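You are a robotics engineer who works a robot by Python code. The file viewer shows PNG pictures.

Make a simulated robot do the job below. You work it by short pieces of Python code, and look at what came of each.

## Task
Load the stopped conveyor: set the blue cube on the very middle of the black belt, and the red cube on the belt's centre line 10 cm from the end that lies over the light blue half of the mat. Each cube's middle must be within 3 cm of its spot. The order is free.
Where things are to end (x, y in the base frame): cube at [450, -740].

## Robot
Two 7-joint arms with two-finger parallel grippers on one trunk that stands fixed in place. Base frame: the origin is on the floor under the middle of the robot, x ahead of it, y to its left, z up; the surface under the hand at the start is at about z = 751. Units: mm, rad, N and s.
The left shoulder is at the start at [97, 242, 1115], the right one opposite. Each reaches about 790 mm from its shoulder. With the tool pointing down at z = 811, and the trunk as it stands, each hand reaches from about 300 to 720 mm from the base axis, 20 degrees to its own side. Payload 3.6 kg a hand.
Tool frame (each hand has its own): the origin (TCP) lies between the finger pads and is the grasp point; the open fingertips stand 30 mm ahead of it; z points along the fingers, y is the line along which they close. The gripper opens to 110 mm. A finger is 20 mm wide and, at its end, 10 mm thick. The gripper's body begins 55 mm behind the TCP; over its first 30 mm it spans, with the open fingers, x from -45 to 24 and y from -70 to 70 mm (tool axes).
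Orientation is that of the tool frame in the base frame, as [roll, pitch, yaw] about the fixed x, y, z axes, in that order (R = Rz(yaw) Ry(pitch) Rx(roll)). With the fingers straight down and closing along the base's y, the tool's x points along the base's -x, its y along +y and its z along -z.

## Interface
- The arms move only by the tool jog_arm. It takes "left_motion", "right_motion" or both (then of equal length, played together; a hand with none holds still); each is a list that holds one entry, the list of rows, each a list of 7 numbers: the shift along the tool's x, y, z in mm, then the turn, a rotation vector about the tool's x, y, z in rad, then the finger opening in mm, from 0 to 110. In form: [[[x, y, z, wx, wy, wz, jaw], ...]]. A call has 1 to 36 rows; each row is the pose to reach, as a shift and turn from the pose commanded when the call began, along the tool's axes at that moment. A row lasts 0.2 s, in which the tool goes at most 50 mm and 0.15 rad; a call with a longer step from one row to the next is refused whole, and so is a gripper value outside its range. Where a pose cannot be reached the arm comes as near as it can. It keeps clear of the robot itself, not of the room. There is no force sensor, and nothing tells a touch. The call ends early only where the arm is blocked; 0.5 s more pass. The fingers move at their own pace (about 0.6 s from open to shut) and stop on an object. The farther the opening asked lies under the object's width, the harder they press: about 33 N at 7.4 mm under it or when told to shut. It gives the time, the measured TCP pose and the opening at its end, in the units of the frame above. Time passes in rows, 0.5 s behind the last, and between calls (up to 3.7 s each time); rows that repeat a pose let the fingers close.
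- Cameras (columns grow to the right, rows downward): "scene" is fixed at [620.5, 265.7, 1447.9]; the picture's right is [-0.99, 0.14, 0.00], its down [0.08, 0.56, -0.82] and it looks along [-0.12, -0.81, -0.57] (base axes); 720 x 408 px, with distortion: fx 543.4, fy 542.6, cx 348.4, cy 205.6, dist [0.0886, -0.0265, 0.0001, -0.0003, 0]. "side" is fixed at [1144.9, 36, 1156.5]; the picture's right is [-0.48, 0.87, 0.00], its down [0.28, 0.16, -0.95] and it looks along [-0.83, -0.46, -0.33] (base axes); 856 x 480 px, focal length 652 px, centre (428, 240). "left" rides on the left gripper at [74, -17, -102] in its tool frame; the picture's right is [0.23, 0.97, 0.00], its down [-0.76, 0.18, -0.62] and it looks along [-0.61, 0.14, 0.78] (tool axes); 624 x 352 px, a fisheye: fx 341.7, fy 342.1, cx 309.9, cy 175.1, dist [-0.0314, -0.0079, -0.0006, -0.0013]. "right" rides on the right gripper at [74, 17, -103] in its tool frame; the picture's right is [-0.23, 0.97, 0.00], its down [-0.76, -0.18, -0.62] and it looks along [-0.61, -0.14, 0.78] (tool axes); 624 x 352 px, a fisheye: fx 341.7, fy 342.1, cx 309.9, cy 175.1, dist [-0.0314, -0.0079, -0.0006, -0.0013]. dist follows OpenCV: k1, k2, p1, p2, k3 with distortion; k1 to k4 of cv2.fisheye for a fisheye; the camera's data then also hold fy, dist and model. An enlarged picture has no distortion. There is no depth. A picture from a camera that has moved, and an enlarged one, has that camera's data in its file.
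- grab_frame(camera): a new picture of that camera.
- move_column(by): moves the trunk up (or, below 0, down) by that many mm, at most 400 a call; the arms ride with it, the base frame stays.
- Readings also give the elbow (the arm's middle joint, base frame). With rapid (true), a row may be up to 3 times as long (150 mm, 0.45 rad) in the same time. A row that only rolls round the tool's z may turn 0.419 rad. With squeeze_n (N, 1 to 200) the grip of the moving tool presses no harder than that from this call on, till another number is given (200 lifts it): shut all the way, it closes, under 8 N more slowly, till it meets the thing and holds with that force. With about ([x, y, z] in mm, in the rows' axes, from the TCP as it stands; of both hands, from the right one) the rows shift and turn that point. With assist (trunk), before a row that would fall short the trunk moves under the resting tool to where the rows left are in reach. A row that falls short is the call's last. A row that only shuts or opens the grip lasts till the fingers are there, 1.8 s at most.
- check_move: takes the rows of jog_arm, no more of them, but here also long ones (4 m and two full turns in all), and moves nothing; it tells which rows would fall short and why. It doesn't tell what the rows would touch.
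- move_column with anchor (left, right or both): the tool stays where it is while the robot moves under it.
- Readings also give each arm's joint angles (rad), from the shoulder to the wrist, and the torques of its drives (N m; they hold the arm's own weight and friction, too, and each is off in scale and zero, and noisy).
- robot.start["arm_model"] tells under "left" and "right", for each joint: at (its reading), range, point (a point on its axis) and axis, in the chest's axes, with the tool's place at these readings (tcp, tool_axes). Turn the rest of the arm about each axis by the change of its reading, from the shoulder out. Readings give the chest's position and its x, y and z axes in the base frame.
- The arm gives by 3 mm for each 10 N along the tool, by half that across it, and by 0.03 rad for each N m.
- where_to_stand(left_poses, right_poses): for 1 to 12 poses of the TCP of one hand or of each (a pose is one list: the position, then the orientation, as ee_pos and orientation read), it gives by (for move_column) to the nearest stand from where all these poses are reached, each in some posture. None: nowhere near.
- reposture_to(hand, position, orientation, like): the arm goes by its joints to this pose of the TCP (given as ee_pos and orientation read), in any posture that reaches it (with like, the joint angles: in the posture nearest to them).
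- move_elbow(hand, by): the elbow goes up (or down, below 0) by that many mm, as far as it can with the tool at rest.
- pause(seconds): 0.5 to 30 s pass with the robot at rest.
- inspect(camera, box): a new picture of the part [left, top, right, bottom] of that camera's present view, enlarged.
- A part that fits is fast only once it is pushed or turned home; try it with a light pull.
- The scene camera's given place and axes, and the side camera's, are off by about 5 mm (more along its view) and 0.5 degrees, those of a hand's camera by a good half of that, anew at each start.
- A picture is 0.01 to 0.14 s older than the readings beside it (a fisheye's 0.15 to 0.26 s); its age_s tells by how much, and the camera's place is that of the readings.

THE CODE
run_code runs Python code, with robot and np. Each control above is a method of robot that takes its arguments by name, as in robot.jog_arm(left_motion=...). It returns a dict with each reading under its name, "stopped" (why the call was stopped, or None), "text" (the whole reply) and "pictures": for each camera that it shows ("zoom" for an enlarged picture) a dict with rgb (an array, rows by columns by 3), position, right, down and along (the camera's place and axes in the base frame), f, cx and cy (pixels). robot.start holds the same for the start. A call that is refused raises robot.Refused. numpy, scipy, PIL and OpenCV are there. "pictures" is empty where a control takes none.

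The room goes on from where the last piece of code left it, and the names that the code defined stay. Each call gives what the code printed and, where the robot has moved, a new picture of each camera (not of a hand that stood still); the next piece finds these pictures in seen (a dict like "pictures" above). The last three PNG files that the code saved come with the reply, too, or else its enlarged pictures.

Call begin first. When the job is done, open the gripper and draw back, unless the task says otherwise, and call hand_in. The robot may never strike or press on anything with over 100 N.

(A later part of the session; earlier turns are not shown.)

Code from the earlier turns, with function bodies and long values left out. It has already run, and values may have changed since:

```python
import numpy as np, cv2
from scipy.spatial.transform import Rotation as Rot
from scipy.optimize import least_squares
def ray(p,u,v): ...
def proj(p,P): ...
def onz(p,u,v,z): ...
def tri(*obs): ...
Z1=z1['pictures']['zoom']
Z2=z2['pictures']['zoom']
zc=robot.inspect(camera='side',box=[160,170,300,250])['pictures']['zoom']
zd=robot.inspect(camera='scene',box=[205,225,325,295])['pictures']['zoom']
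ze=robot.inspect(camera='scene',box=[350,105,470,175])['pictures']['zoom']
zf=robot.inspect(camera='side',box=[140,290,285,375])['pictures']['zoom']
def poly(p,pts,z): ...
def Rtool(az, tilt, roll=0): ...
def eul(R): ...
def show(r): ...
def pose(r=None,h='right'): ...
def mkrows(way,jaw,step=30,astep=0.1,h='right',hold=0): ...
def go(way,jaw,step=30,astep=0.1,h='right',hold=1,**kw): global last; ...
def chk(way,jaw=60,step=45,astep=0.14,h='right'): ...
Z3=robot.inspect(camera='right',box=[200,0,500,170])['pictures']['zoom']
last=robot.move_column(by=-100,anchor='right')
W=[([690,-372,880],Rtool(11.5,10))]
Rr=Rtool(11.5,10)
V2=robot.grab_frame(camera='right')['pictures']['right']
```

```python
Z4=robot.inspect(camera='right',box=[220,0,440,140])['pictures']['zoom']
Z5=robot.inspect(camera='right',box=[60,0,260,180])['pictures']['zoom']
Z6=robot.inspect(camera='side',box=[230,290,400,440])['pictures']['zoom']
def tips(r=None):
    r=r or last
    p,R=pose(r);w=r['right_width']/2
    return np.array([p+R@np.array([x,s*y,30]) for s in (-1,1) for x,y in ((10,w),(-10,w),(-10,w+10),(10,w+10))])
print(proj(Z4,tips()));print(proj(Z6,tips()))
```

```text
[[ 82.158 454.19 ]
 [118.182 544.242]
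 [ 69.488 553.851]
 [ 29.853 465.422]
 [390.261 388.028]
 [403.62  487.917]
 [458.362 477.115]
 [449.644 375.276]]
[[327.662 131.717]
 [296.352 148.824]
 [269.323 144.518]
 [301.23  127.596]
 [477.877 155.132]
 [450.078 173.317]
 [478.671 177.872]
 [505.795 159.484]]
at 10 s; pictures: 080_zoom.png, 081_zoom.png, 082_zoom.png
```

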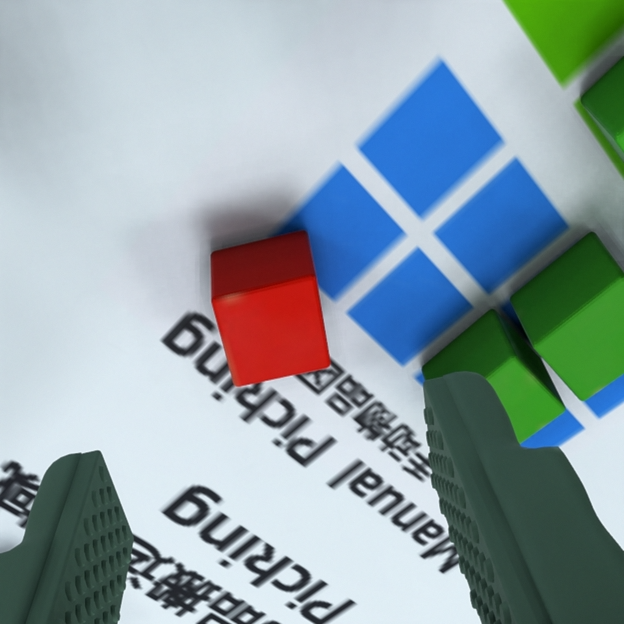

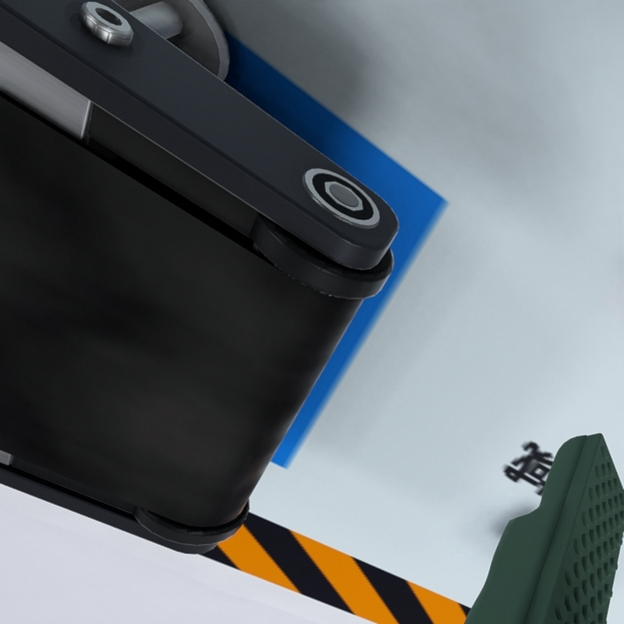

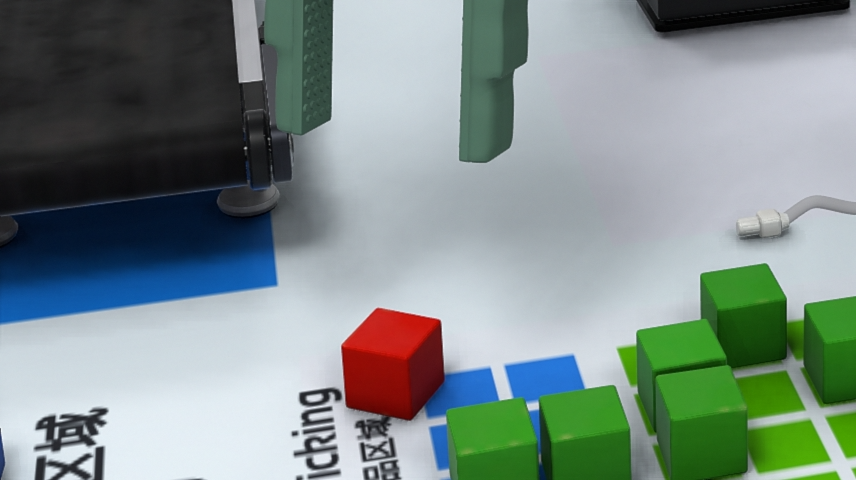

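```python
def adj(p,d,kind):
    # d: 3 shift (camera axes), 3 rotation (camera axes)
    q=dict(p);M=np.stack([p['right'],p['down'],p['along']],1)
    q['position']=p['position']+M@d[:3];M=M@Rot.from_rotvec(d[3:]).as_matrix()
    q['right'],q['down'],q['along']=M.T
    return q
T2=tips()
OBS={'A':[(Z1,'sc',429,95),(Z2,'sd',327,240),(Z3,'h',196,278),(Z5,'h',449,203),(Z6,'sd',277,285)],
'B':[(Z1,'sc',275,6),(Z2,'sd',39,279),(Z5,'h',286,468)],
'C':[(Z1,'sc',464,251),(Z2,'sd',550,292),(Z3,'h',395,123),(Z4,'h',440,57),(Z6,'sd',576,354)],
'r1':[(Z4,'h',214,298),(Z6,'sd',379,307),(Z1,'sc',384,156)],
'r2':[(Z4,'h',316,276),(Z6,'sd',441,319),(Z1,'sc',394,187)],
'r3':[(Z4,'h',331,368),(Z6,'sd',409,358),(Z1,'sc',349,198)],
'r4':[(Z4,'h',237,387),(Z6,'sd',342,346),(Z1,'sc',341,167)],
'nn':[(Z5,'h',84,139),(zd,'sc',447,197),(zf,'sd',674,145),(Z3,'h',96,348)],
'nf':[(zd,'sc',211,75),(zf,'sd',182,202),(Z3,'h',87,466)],
'ff':[(ze,'sc',312,133),(zc,'sd',214,173)],
'axle':[(Z5,'h',342,196),(zd,'sc',403,314),(Z3,'h',176,318)],
'blue':[(Z1,'sc',178,87),(Z2,'sd',85,343),(Z3,'h',300,435)]}
KN=[(T2[0],Z4,'h',101,451),(T2[4],Z4,'h',423,380),(T2[1],Z4,'h',133,535),(T2[1],Z6,'sd',302,134),(T2[0],Z6,'sd',331,119),(T2[5],Z6,'sd',459,161)]
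def ba(OBS,KN,verbose=True):
    names=list(OBS);cams=['h','sd','sc']
    X0=np.array([tri(*[(p,u,v) for p,k,u,v in OBS[n]])[0] for n in names])
    sig={'h':np.array([3,3,3,.005,.005,.005]),'sd':np.array([5,5,8,.009,.009,.009]),'sc':np.array([5,5,8,.009,.009,.009])}
    def res(x,det=False):
        D={k:x[6*i:6*i+6]*sig[k] for i,k in enumerate(cams)};X=x[18:].reshape(-1,3);out=[x[:18]]
        def one(P,p,k,u,v,s):
            o,d=ray(adj(p,D[k],k),u,v);e=(P-o)-d*((P-o)@d);return e/s
        for n,P in zip(names,X):
            for p,k,u,v in OBS[n]:
                out.append(one(P,p,k,u,v,1.0))
                if det and np.linalg.norm(out[-1])>1.2: print('  res',n,k,out[-1])
        for P,p,k,u,v in KN:
            out.append(one(P,p,k,u,v,1.0))
            if det: print('  kn',k,out[-1])
        return np.concatenate(out)
    s=least_squares(res,np.r_[np.zeros(18),X0.ravel()])
    D={k:s.x[6*i:6*i+6]*sig[k] for i,k in enumerate(cams)};X=dict(zip(names,s.x[18:].reshape(-1,3)))
    if verbose:
        res(s.x,True);print(D)
        for n in X: print(n,X[n])
    return D,X
D,X=ba(OBS,KN)
RP=np.array([X[k] for k in ('r1','r2','r3','r4')]);e=np.roll(RP,-1,0)-RP
print(RP.mean(0),np.linalg.norm(e,axis=1),np.degrees(np.arctan2(e[:,1],e[:,0])))
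```

```text
kn h [-0.381  0.219 -0.331]
  kn h [ 0.192 -1.338 -0.232]
  kn h [0.699 0.673 0.531]
  kn sd [ 0.087  0.171 -0.361]
  kn sd [-0.534  0.529  0.069]
  kn sd [ 0.698 -1.11   0.299]
{'h': array([-4.3  ,  0.687,  1.47 , -0.001,  0.003,  0.001]), 'sd': array([-1.201,  0.785, -5.188, -0.003, -0.   , -0.006]), 'sc': array([ 2.756,  1.672,  2.096, -0.002,  0.013, -0.   ])}
A [ 652.377 -453.451  747.972]
B [ 746.648 -547.783  748.218]
C [ 636.391 -331.433  748.612]
r1 [ 676.569 -383.6    773.225]
r2 [ 671.976 -360.118  773.403]
r3 [ 695.841 -355.261  773.629]
r4 [ 700.51  -379.197  772.988]
nn [ 618.141 -497.741  805.772]
nf [ 689.628 -569.404  806.067]
ff [ 276.263 -981.788  803.962]
axle [ 633.925 -458.4    795.447]
blue [ 793.53  -457.196  771.75 ]
[ 686.224 -369.544  773.311] [23.928 24.355 24.396 24.344] [ 101.068   11.502  -78.961 -169.58 ]
at 10 s; pictures: none, as the robot has not moved
```

```python
Cr=np.array([686.2,-369.5,761.0]);Rr=Rtool(11,10)
Gr=Cr-Rr[:,2]*24.9;print(Gr)
chk([(Gr-Rr[:,2]*35,Rr),(Gr,Rr)])
go([(Gr-Rr[:,2]*30,Rr)],50,step=15)
Z7=robot.inspect(camera='right',box=[220,30,440,200])['pictures']['zoom']
Z8=robot.inspect(camera='side',box=[230,320,400,440])['pictures']['zoom']
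print(proj(adj(Z7,D['h'],'h'),RP))
```

```text
[ 681.956 -370.325  785.522]
every row is in reach
at [ 677.8 -371.2  816.9] err [0.958 0.119 1.834] rot err [-0.127 -0.111  0.295] w 50.4 stopped None ["right joints allow a turn about the tool's z of: [2.094, -4.363]"]
  q [1.997, 0.946, -1.126, 1.47, 2.222, -2.227, 1.077] tau [16.08, 1.42, 9.48, 0.94, -0.18, 0.05, 0.02] elbow [391.8, -481.4, 901.2] chest [173.2, -0.2, 913.6]
[[187.209 276.542]
 [321.111 248.46 ]
 [341.815 355.494]
 [219.191 377.355]]
at 11 s; pictures: scene, right, side, 085_zoom.png, 086_zoom.png
```

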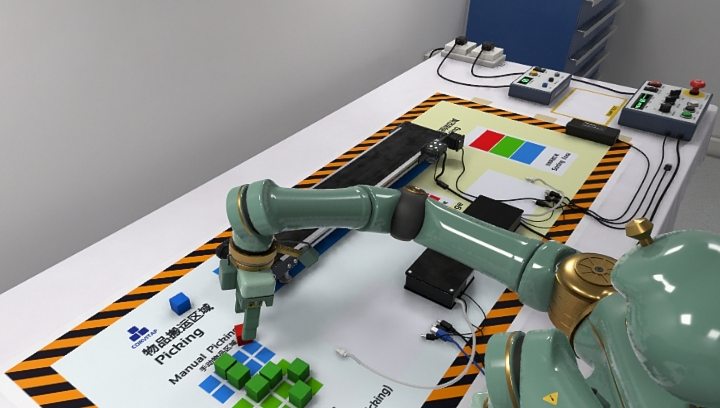

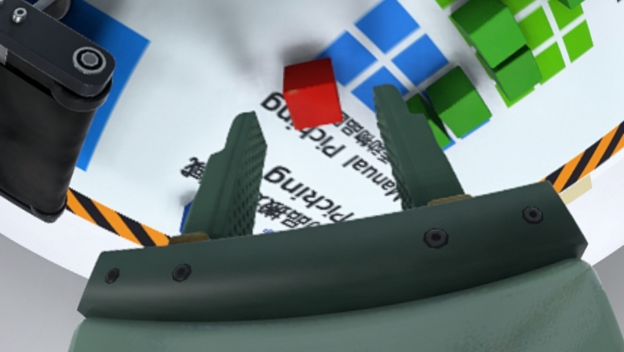

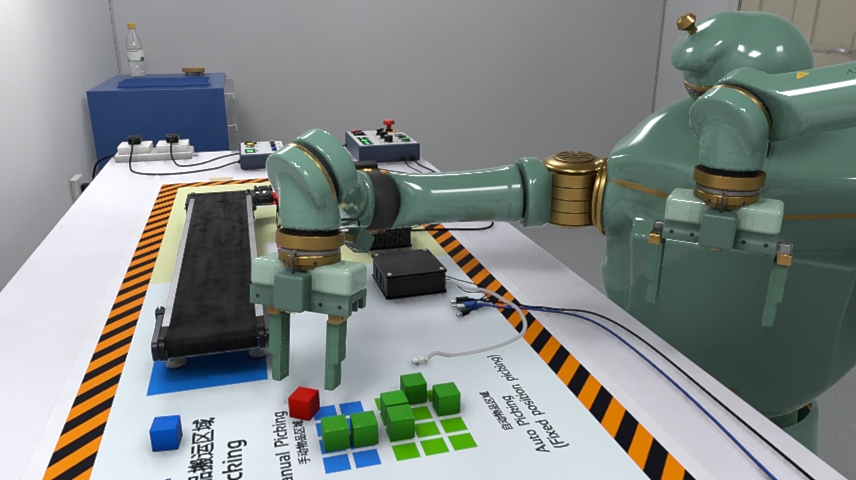

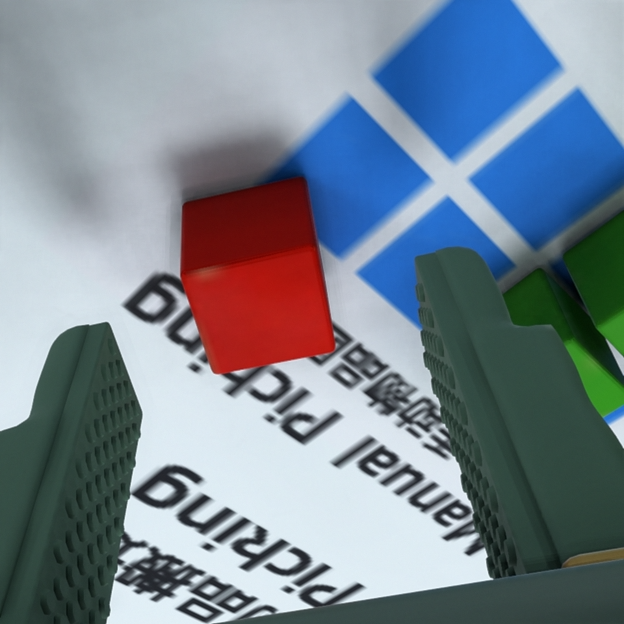

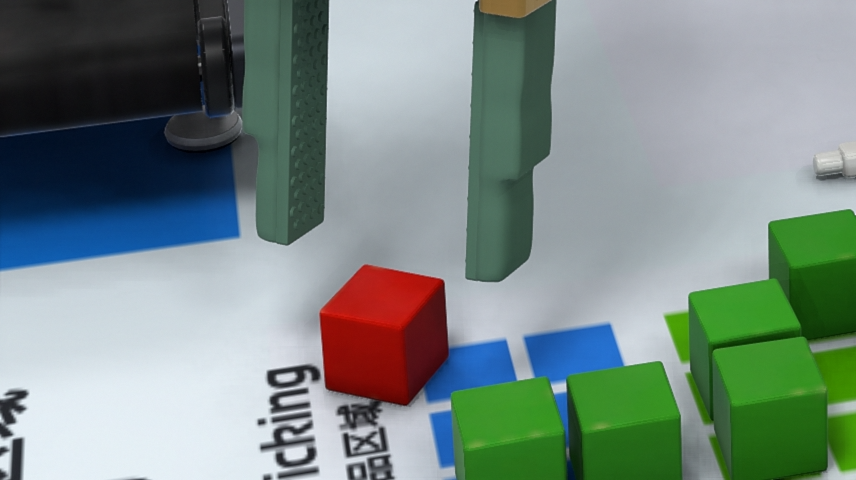

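```python
go([(Gr+[0,-0.5,1.0],Rr)],46,step=8)
Z8=robot.inspect(camera='side',box=[250,350,370,440])['pictures']['zoom']
print(tips())
```

```text
at [ 682.9 -368.8  786.9] err [0.944 2.025 0.378] rot err [-0.128 -0.11  -0.163] w 46.4 stopped None ["right joints allow a turn about the tool's z of: [2.094, -4.363]"]
  q [1.923, 0.942, -1.112, 1.475, 2.138, -2.15, 1.035] tau [16.82, 2.12, 9.38, 1.16, -0.06, -0.05, 0.06] elbow [394.3, -478.8, 886.2] chest [173.3, -0.2, 913.6]
[[ 682.766 -392.528  755.672]
 [ 702.104 -388.817  759.174]
 [ 703.984 -398.639  759.199]
 [ 684.646 -402.35   755.697]
 [ 674.042 -346.956  755.553]
 [ 693.381 -343.245  759.055]
 [ 691.5   -333.423  759.03 ]
 [ 672.162 -337.134  755.528]]
at 13 s; pictures: scene, right, side, 089_zoom.png
```

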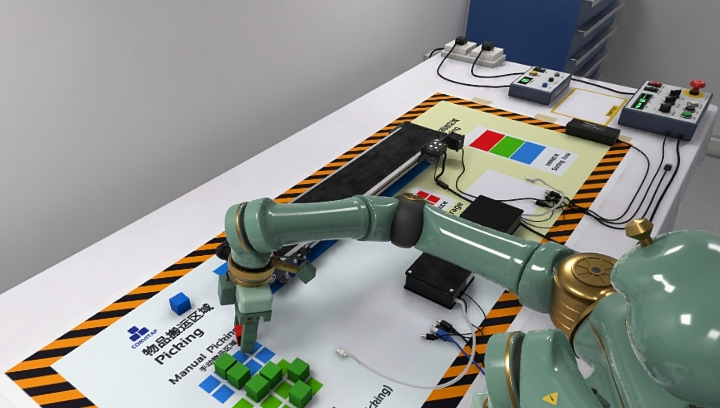

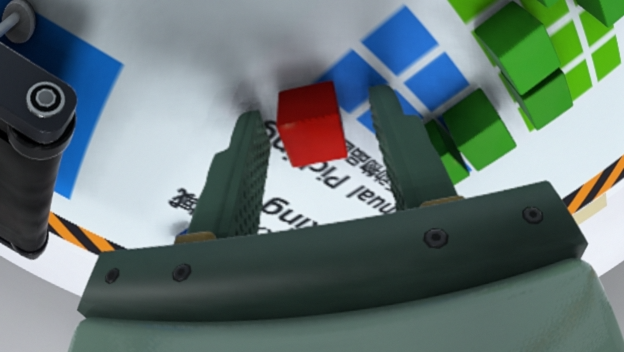

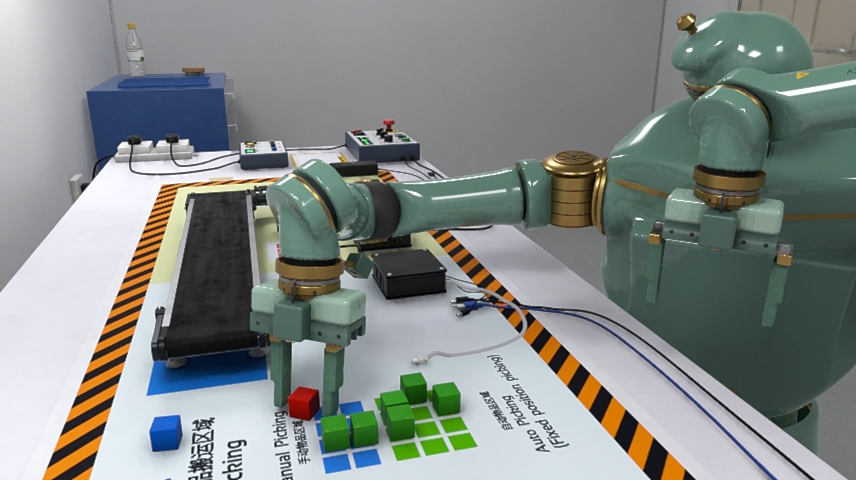

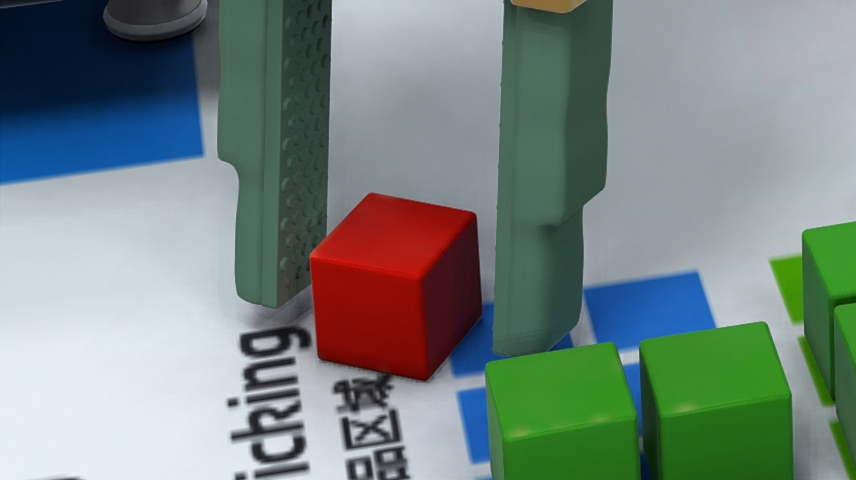

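```python
last=robot.jog_arm(right_motion=[[[0,-1.5,1.0,0,0,0,46]]]);
last=robot.jog_arm(right_motion=[[[0,0,0,0,0,0,0]]*5],squeeze_n=20);print(last['text'])
pg,Rg=pose(); red_grasp=(pg,Rg)
go([(pg+[0,0,40],Rr)],0,step=10)
Z8=robot.inspect(camera='side',box=[250,320,370,440])['pictures']['zoom']
```

```text
t: 15.5
left_ee_pos: [413.0, -11.9, 870.9]
left_orientation: [-3.141, -0.003, -3.14]
left_width: 110.2
left_joint angles: [2.857, 0.187, -1.719, 2.007, 2.754, -1.545, 2.108]
left_joint torques: [7.84, 3.21, 4.31, -4.66, 0.14, 0.03, -0.03]
left_elbow: [413.7, 272.7, 1122.1]
right_ee_pos: [682.5, -369.5, 785.2]
right_orientation: [3.141, 0.17, -2.951]
right_width: 24.0
right_joint angles: [1.922, 0.944, -1.112, 1.471, 2.14, -2.15, 1.031]
right_joint torques: [16.42, 1.6, 9.46, 1.03, -0.14, 0.02, 0.03]
right_elbow: [395.1, -477.4, 882.9]
right joints allow a turn about the tool's z of: [2.094, -4.363]
trunk travel left (down, up): [-26.0, 737.0]
chest position: [173.2, -0.2, 913.6]
chest axes: [[0.8768, 0.0001, -0.4809], [0.0, 1.0, 0.0002], [0.4809, -0.0002, 0.8768]]
at [ 683.  -369.9  824.8] err [ 0.5 -0.4 -0.4] rot err [-0.05  -0.212 -0.096] w 24.0 stopped None ["right joints allow a turn about the tool's z of: [2.094, -4.363]"]
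  q [2.025, 0.929, -1.136, 1.438, 2.234, -2.243, 1.084] tau [16.52, 0.68, 9.05, 0.73, -0.13, -0.01, 0.04] elbow [396.7, -474.7, 904.6] chest [173.2, -0.1, 913.6]
at 17 s; pictures: scene, right, side, 094_zoom.png
```

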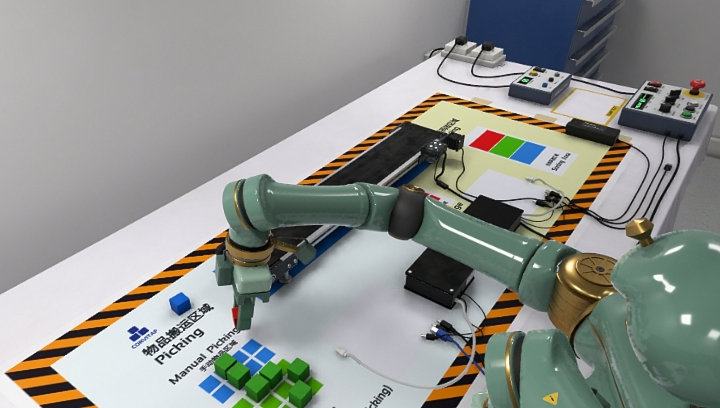

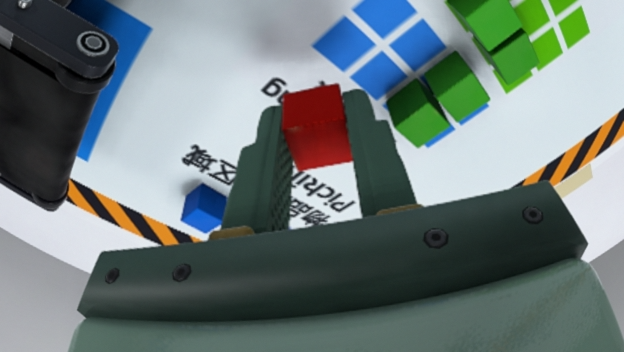

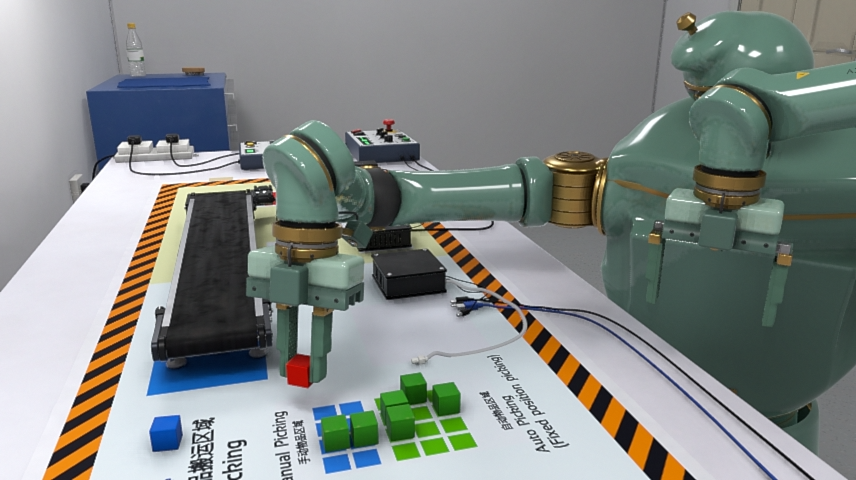

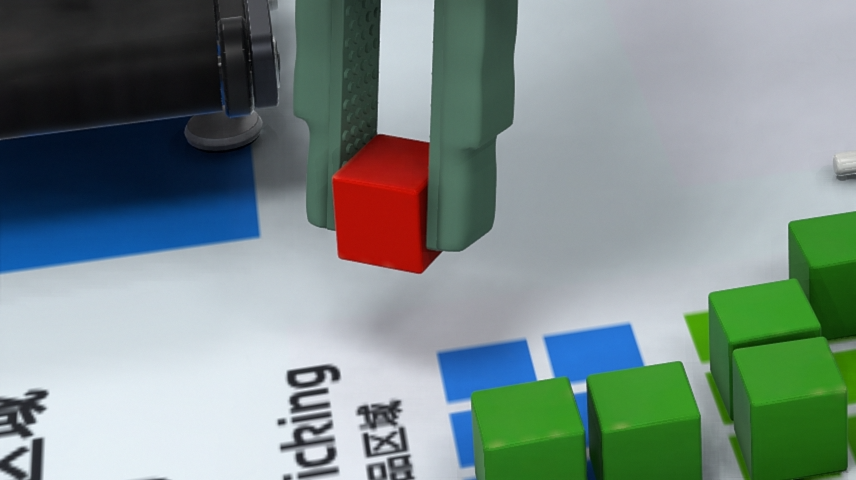

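```python
Rp=Rtool(-45,10)
spot=np.array([619.2,-568.3])
off=Rp[:,2]*24.5
Pp=np.r_[spot-off[:2],843.0]
W=[([680,-375,900],Rr),(Pp+[0,0,57],Rp)]
chk(W+[(Pp,Rp)],jaw=0)
go(W,0,step=25,astep=0.08)
Z9=robot.inspect(camera='right',box=[60,0,624,260])['pictures']['zoom']
V3=robot.grab_frame(camera='right')['pictures']['right']
```

```text
every row is in reach
at [ 617.5 -568.6  902.5] err [ 1.308 -3.308  2.5  ] rot err [-0.042  0.085  0.202] w 24.0 stopped None ["right joints allow a turn about the tool's z of: [1.396, -4.887]"]
  q [2.409, 1.145, -1.417, 1.145, 2.344, -2.482, 1.695] tau [12.92, -2.94, 8.31, 0.97, -0.27, 0.04, 0.0] elbow [336.0, -513.2, 960.1] chest [173.2, -0.3, 913.6]
at 21 s; pictures: scene, right, side, 098_zoom.png
```

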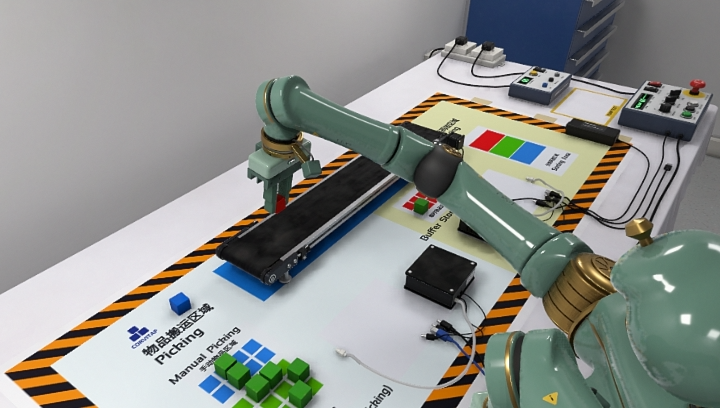

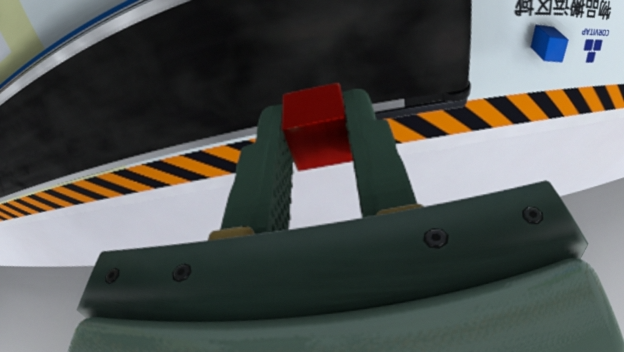

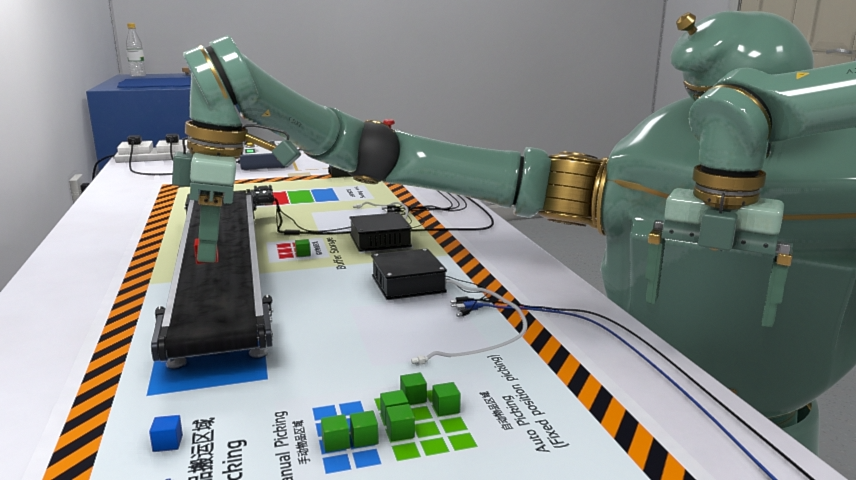

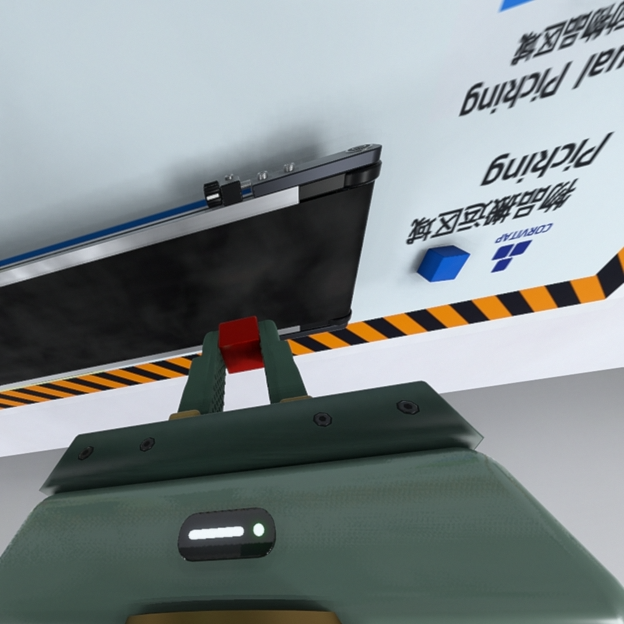

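```python
def st(P): P=np.asarray(P);return np.array([(P[0]+P[1])/2**.5,(P[0]-P[1])/2**.5,P[2]])
def xy(s,t): return np.array([(s+t)/2**.5,(s-t)/2**.5])
H=lambda p:adj(p,D['h'],'h');SD=lambda p:adj(p,D['sd'],'sd');SC=lambda p:adj(p,D['sc'],'sc')
for nm,uv,z in (('nn',(299,203),806),('nf',(299,327),806),('near edge',(0,286),806),('far edge',(0,384),806),('end',(373,184),801),('end',(352,312),801)):
    print(nm,st(onz(H(Z9),*uv,z)))
print('axle',st(X['axle']),st(X['nn']),st(X['nf']),st(X['ff']))
Z10=robot.inspect(camera='right',box=[500,0,600,90])['pictures']['zoom']
Z11=robot.inspect(camera='right',box=[360,0,500,130])['pictures']['zoom']
```

```text
nn [ 88.479 790.996 806.   ]
nf [ 87.659 894.61  806.   ]
near edge [-155.008  790.29   806.   ]
far edge [-276.01   888.486  806.   ]
end [138.195 793.144 801.   ]
end [141.204 893.412 801.   ]
axle [124.115 772.39  795.447] [ 85.136 789.048 805.772] [ 85.011 890.27  806.067] [-498.882  889.577  803.962]
at 21 s; pictures: 101_zoom.png, 102_zoom.png
```

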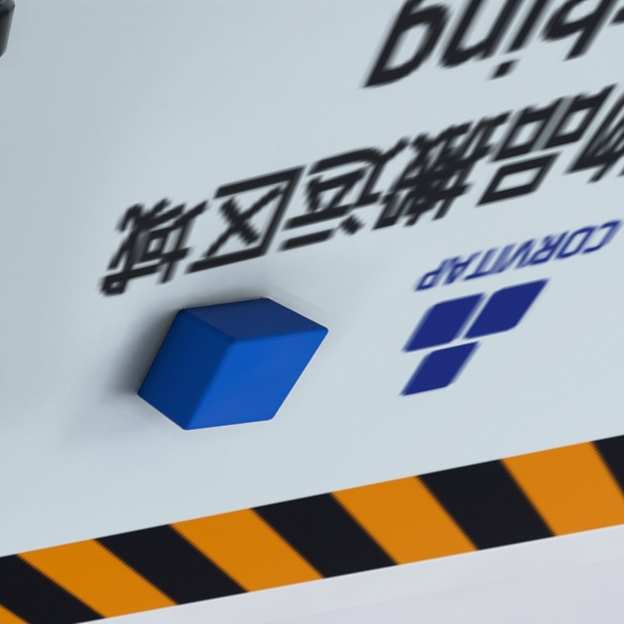

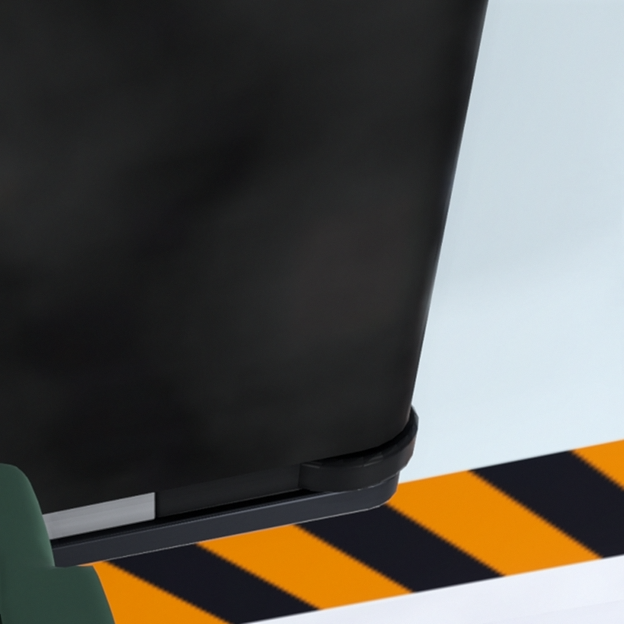

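```python
spot=xy(36,840.5);Pp=np.r_[spot-off[:2],843.0];print(spot,Pp)
go([(Pp+[0,0,18],Rp)],0,step=12)
go([(Pp+[0,0,6],Rp)],0,step=4)
Z8=robot.inspect(camera='side',box=[160,260,260,340])['pictures']['zoom']
Z12=robot.inspect(camera='scene',box=[230,190,340,270])['pictures']['zoom']
```

```text
[ 619.779 -568.867] [ 616.771 -565.859  843.   ]
at [ 615.3 -564.5  860.7] err [-1.471  1.359 -0.3  ] rot err [-0.083  0.044  0.317] w 24.0 stopped None ["right joints allow a turn about the tool's z of: [1.396, -4.887]"]
  q [2.295, 1.208, -1.393, 1.251, 2.253, -2.334, 1.641] tau [12.47, -1.46, 8.55, 0.75, -0.28, 0.02, 0.0] elbow [321.2, -525.0, 937.3] chest [173.1, -0.2, 913.6]
at [ 616.5 -566.   848. ] err [-0.271 -0.141 -1.   ] rot err [-0.002  0.045 -0.246] w 24.0 stopped None ["right joints allow a turn about the tool's z of: [1.396, -4.887]"]
  q [2.264, 1.218, -1.389, 1.265, 2.224, -2.288, 1.627] tau [12.67, -1.28, 8.93, 0.52, -0.14, -0.03, 0.03] elbow [319.6, -522.7, 933.6] chest [173.2, -0.3, 913.6]
at 23 s; pictures: scene, right, side, 105_zoom.png, 106_zoom.png
```

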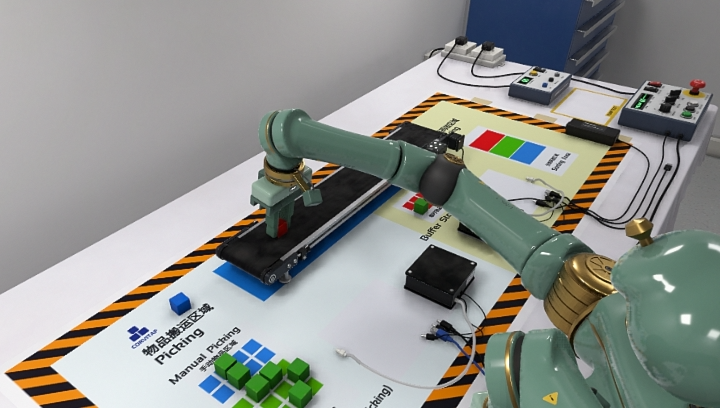

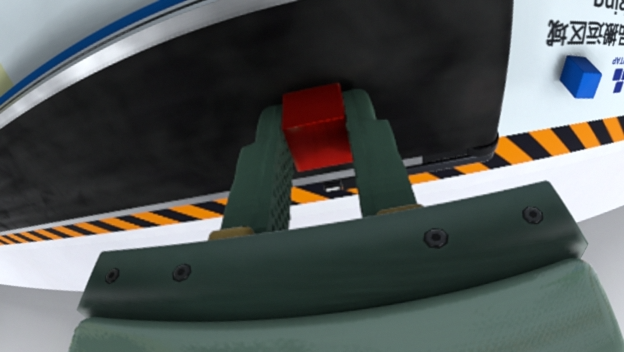

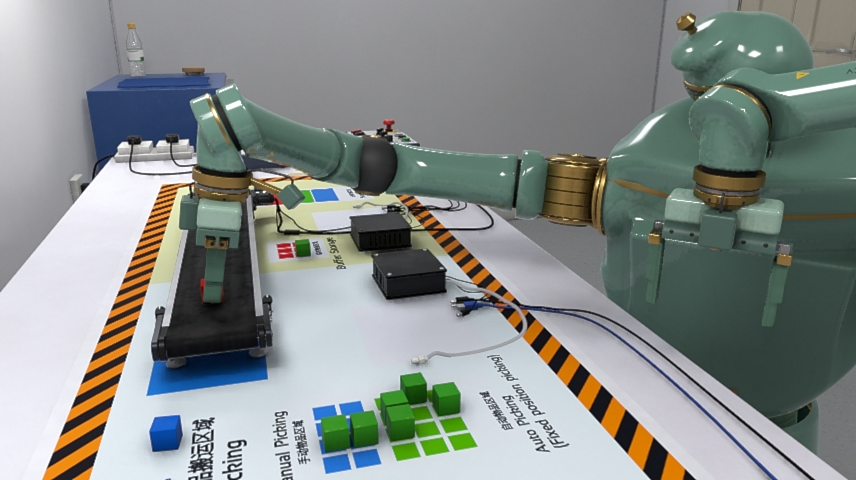

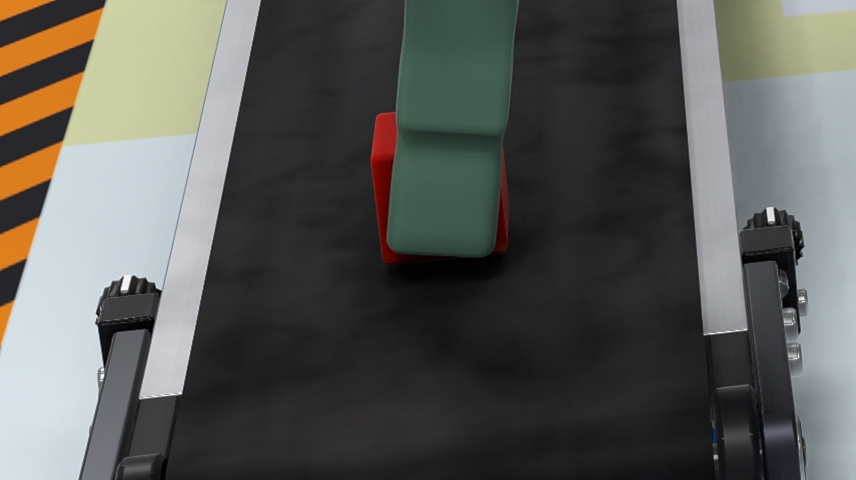

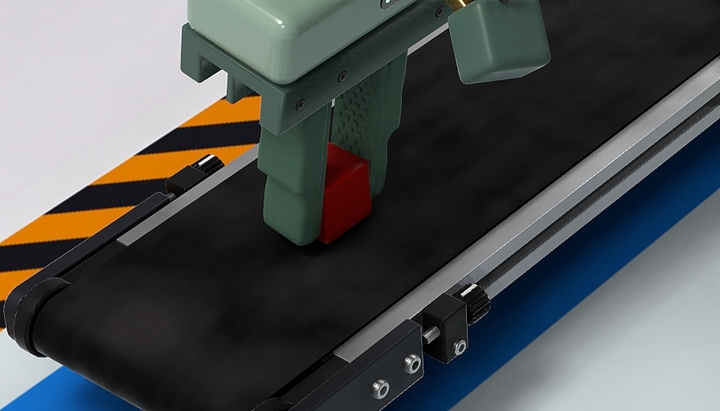

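```python
def nudge(dv,jaw,n=2,**kw):
    global last
    p,R=pose();d=R.T@np.array(dv,float)
    last=robot.jog_arm(right_motion=[[[float(x) for x in d*(i+1)/n]+[0,0,0,jaw] for i in range(n)]],**kw)
    print(last['right_ee_pos'],last['right_width'],last['right_joint torques'],last['stopped'])
nudge([0,0,-2],0);nudge([0,0,-2],0);nudge([0,0,-1.5],0)
Z8=robot.inspect(camera='side',box=[160,260,260,340])['pictures']['zoom']
Z12=robot.inspect(camera='scene',box=[230,190,340,270])['pictures']['zoom']
```

```text
[616.8, -565.3, 845.7] 24.0 [12.85, -1.83, 8.84, 0.21, -0.19, -0.04, 0.0] None
[616.0, -566.0, 845.2] 24.0 [10.25, -0.68, 7.08, 0.8, 0.05, -0.07, 0.0] None
[615.8, -565.7, 845.2] 24.0 [9.13, -1.32, 5.93, 0.83, 0.58, 0.03, 0.06] None
at 25 s; pictures: scene, side, 111_zoom.png, 112_zoom.png
```

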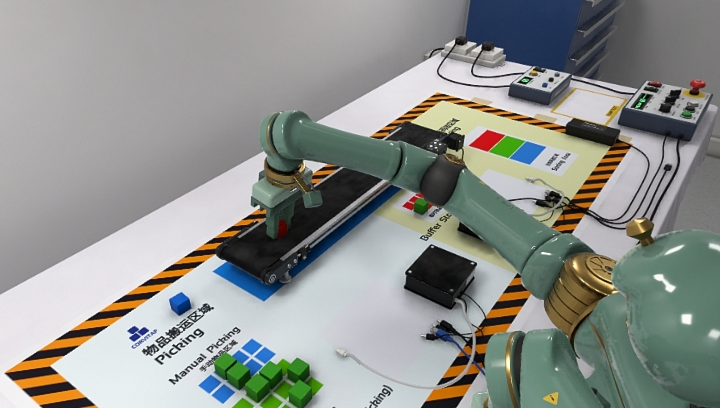

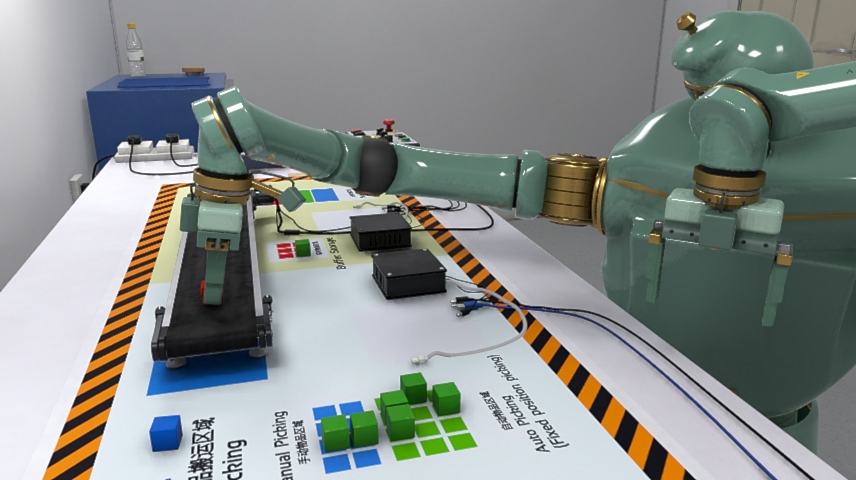

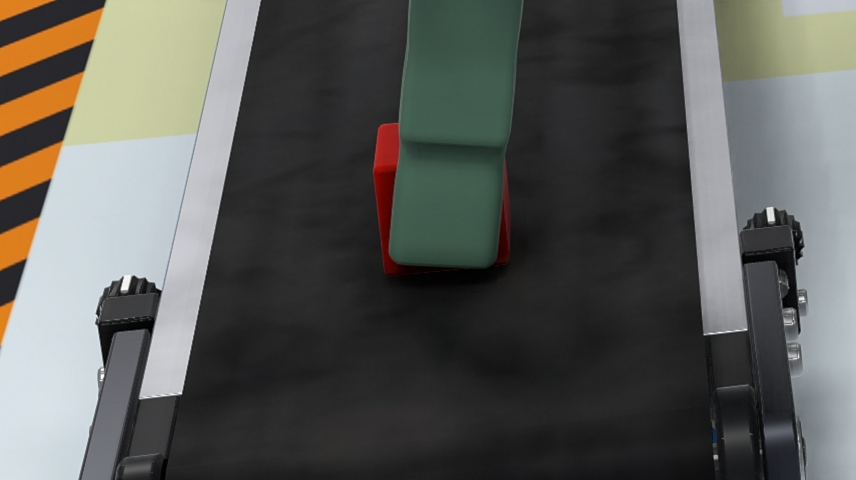

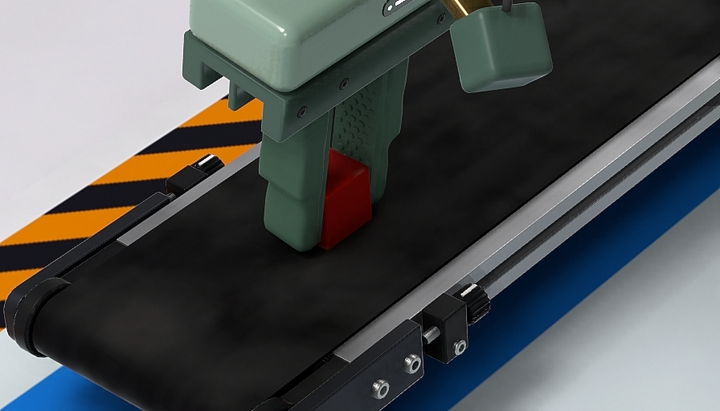

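```python
nudge([0,0,2],0)
last=robot.jog_arm(right_motion=[[[0,0,0,0,0,0,w] for w in (30,38,46,52,52)]]);print(last['right_ee_pos'],last['right_width'])
p,R=pose()
go([(p+[0,0,35],Rp),(p+[-10,10,75],Rp)],52,step=12)
Z13=robot.inspect(camera='right',box=[200,0,520,150])['pictures']['zoom']
```

```text
[615.9, -565.7, 845.3] 24.0 [12.78, -1.97, 7.97, 0.19, -0.18, 0.02, 0.08] None
[616.2, -565.3, 845.1] 52.2
at [ 606.7 -556.   919.5] err [ 0.5 -0.7 -0.6] rot err [-0.077 -0.204 -0.224] w 52.2 stopped None ["right joints allow a turn about the tool's z of: [1.396, -4.887]"]
  q [2.47, 1.155, -1.449, 1.199, 2.436, -2.562, 1.808] tau [13.05, -3.92, 7.71, 0.19, -0.21, -0.09, 0.03] elbow [331.5, -516.5, 963.8] chest [173.0, -0.1, 913.7]
at 29 s; pictures: scene, right, side, 117_zoom.png
```

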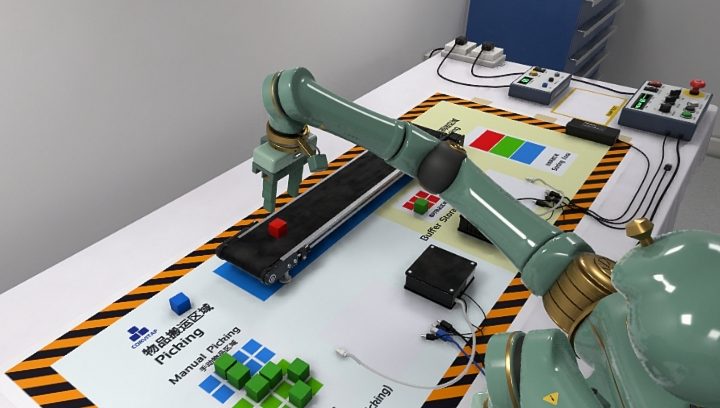

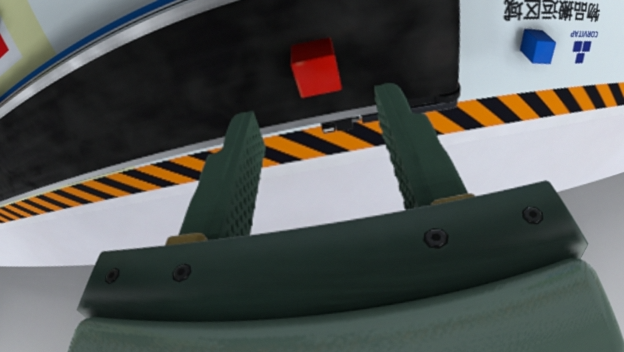

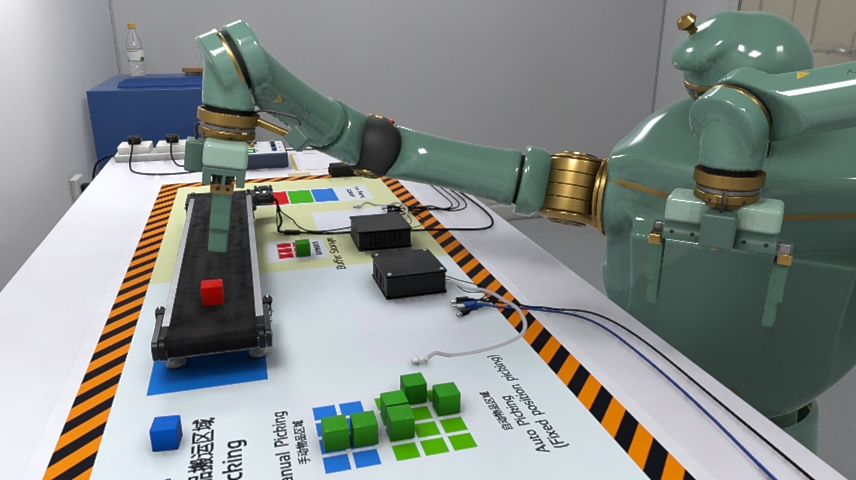

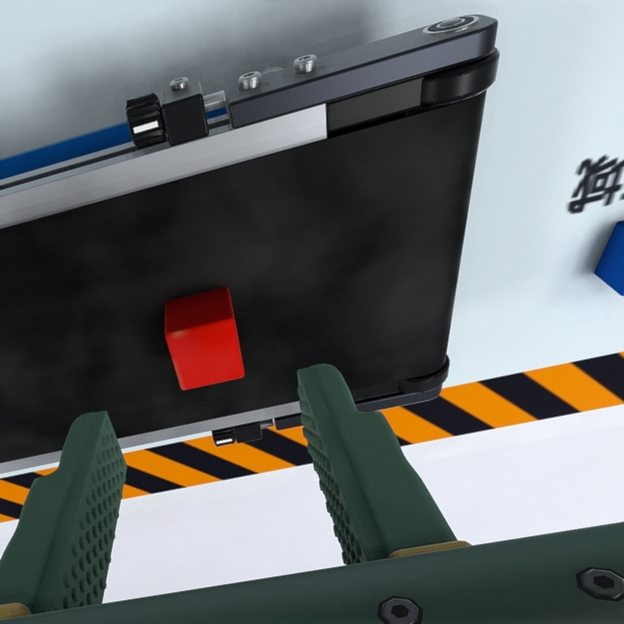

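```python
top=np.array([onz(H(Z13),*uv,833) for uv in ((165,332),(235,317),(245,377),(182,390))])
print('red',top.mean(0),st(top.mean(0)),'end',st(onz(H(Z13),486,95,802)),st(onz(H(Z13),448,355,802)),'edges',st(onz(H(Z13),327,138,807)),st(onz(H(Z13),200,425,807)))
poly(H(Z10),[(234,339),(329,329),(272,419),(186,430)],773.3)
poly(SD(Z2),[(57,329),(119,325),(111,358),(47,363)],773.3)
poly(SC(Z1),[(148,87),(184,66),(208,86),(171,108)],773.3)
Cb=np.array([794,-457,761.])
for t in (15,20,24,28,32):
    Rb=Rtool(-52,t);zt=754+30*np.cos(np.radians(t))+10*np.sin(np.radians(t))
    Gb=Cb-Rb[:,2]*(zt-761)/np.cos(np.radians(t))
    print(t,Gb);chk([(Gb+[-30,30,120],Rb),(Gb-Rb[:,2]*40,Rb),(Gb,Rb)])
```

```text
red [ 620.254 -568.631  833.   ] [ 36.503 840.669 833.   ] end [139.742 791.261 802.   ] [140.415 887.791 802.   ] edges [ 88.762 789.355 807.   ] [ 23.377 893.621 807.   ]
[ 798.757 -454.718  773.3  ] [24.768 24.518 24.051 25.28 ] [  37.261  -50.696 -141.007  130.897]
[ 794.76  -455.679  773.3  ] [25.246 23.769 25.045 24.29 ] [ 126.166   41.387  -52.681 -138.236]
[ 794.021 -455.7    773.3  ] [23.977 24.333 24.48  24.247] [-142.102  128.656   37.7    -52.53 ]
15 [ 789.947 -451.813  785.566]
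every row is in reach
20 [ 788.485 -449.941  785.611]
every row is in reach
24 [ 787.292 -448.414  785.474]
every row is in reach
28 [ 786.084 -446.867  785.183]
every row is in reach
32 [ 784.867 -445.31   784.741]
every row is in reach
at 29 s; pictures: scene, side
```

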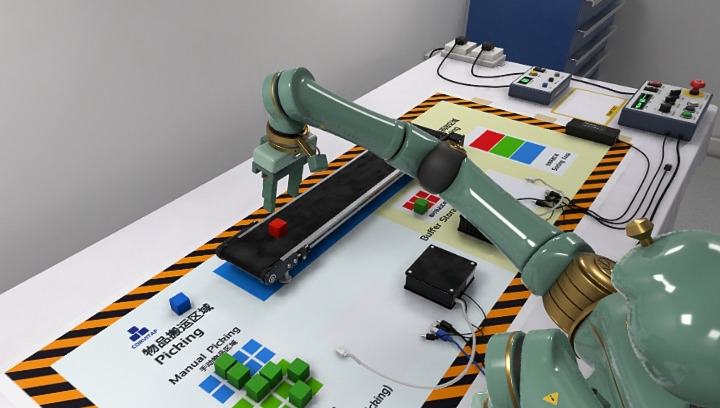

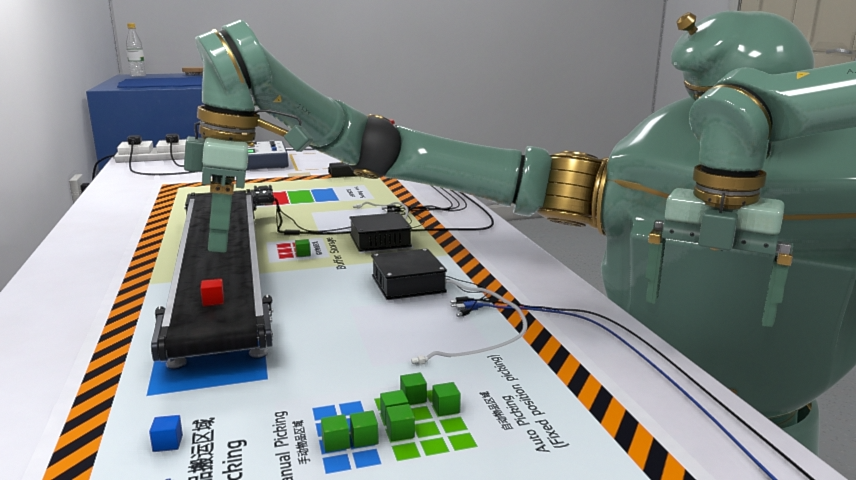

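```python
t=26;Rb=Rtool(-52,t);zt=754+30*np.cos(np.radians(t))+10*np.sin(np.radians(t));db=(zt-761)/np.cos(np.radians(t))
Cb=np.array([795,-456,761.]);Gb=Cb-Rb[:,2]*db
go([(Gb+[-35,35,125],Rb)],52,step=25,astep=0.08)
go([(Gb-Rb[:,2]*45,Rb)],52,step=15)
Z14=robot.inspect(camera='right',box=[220,10,440,180])['pictures']['zoom']
Z15=robot.inspect(camera='side',box=[110,350,260,465])['pictures']['zoom']
```

```text
at [ 752.7 -411.   912. ] err [0.011 0.642 1.652] rot err [ 0.373  0.527 -0.09 ] w 52.2 stopped None ["right joints allow a turn about the tool's z of: [1.047, -5.061]"]
  q [2.37, 0.675, -1.436, 1.021, 1.981, -2.258, 1.955] tau [18.73, -0.9, 7.85, 0.47, -0.49, -0.05, 0.01] elbow [444.2, -415.1, 976.3] chest [176.6, -0.8, 906.7]
at [ 776.6 -429.9  824.4] err [ 1.056  1.197 -1.393] rot err [-0.32  -0.354  0.096] w 52.2 stopped None ["right joints allow a turn about the tool's z of: [1.222, -4.712]"]
  q [2.19, 0.707, -1.412, 1.021, 1.752, -2.0, 1.819] tau [20.01, 0.33, 7.93, 0.77, -0.42, -0.13, 0.08] elbow [448.1, -423.4, 927.9] chest [176.6, -0.6, 906.7]
at 34 s; pictures: scene, right, side, 127_zoom.png, 128_zoom.png
```

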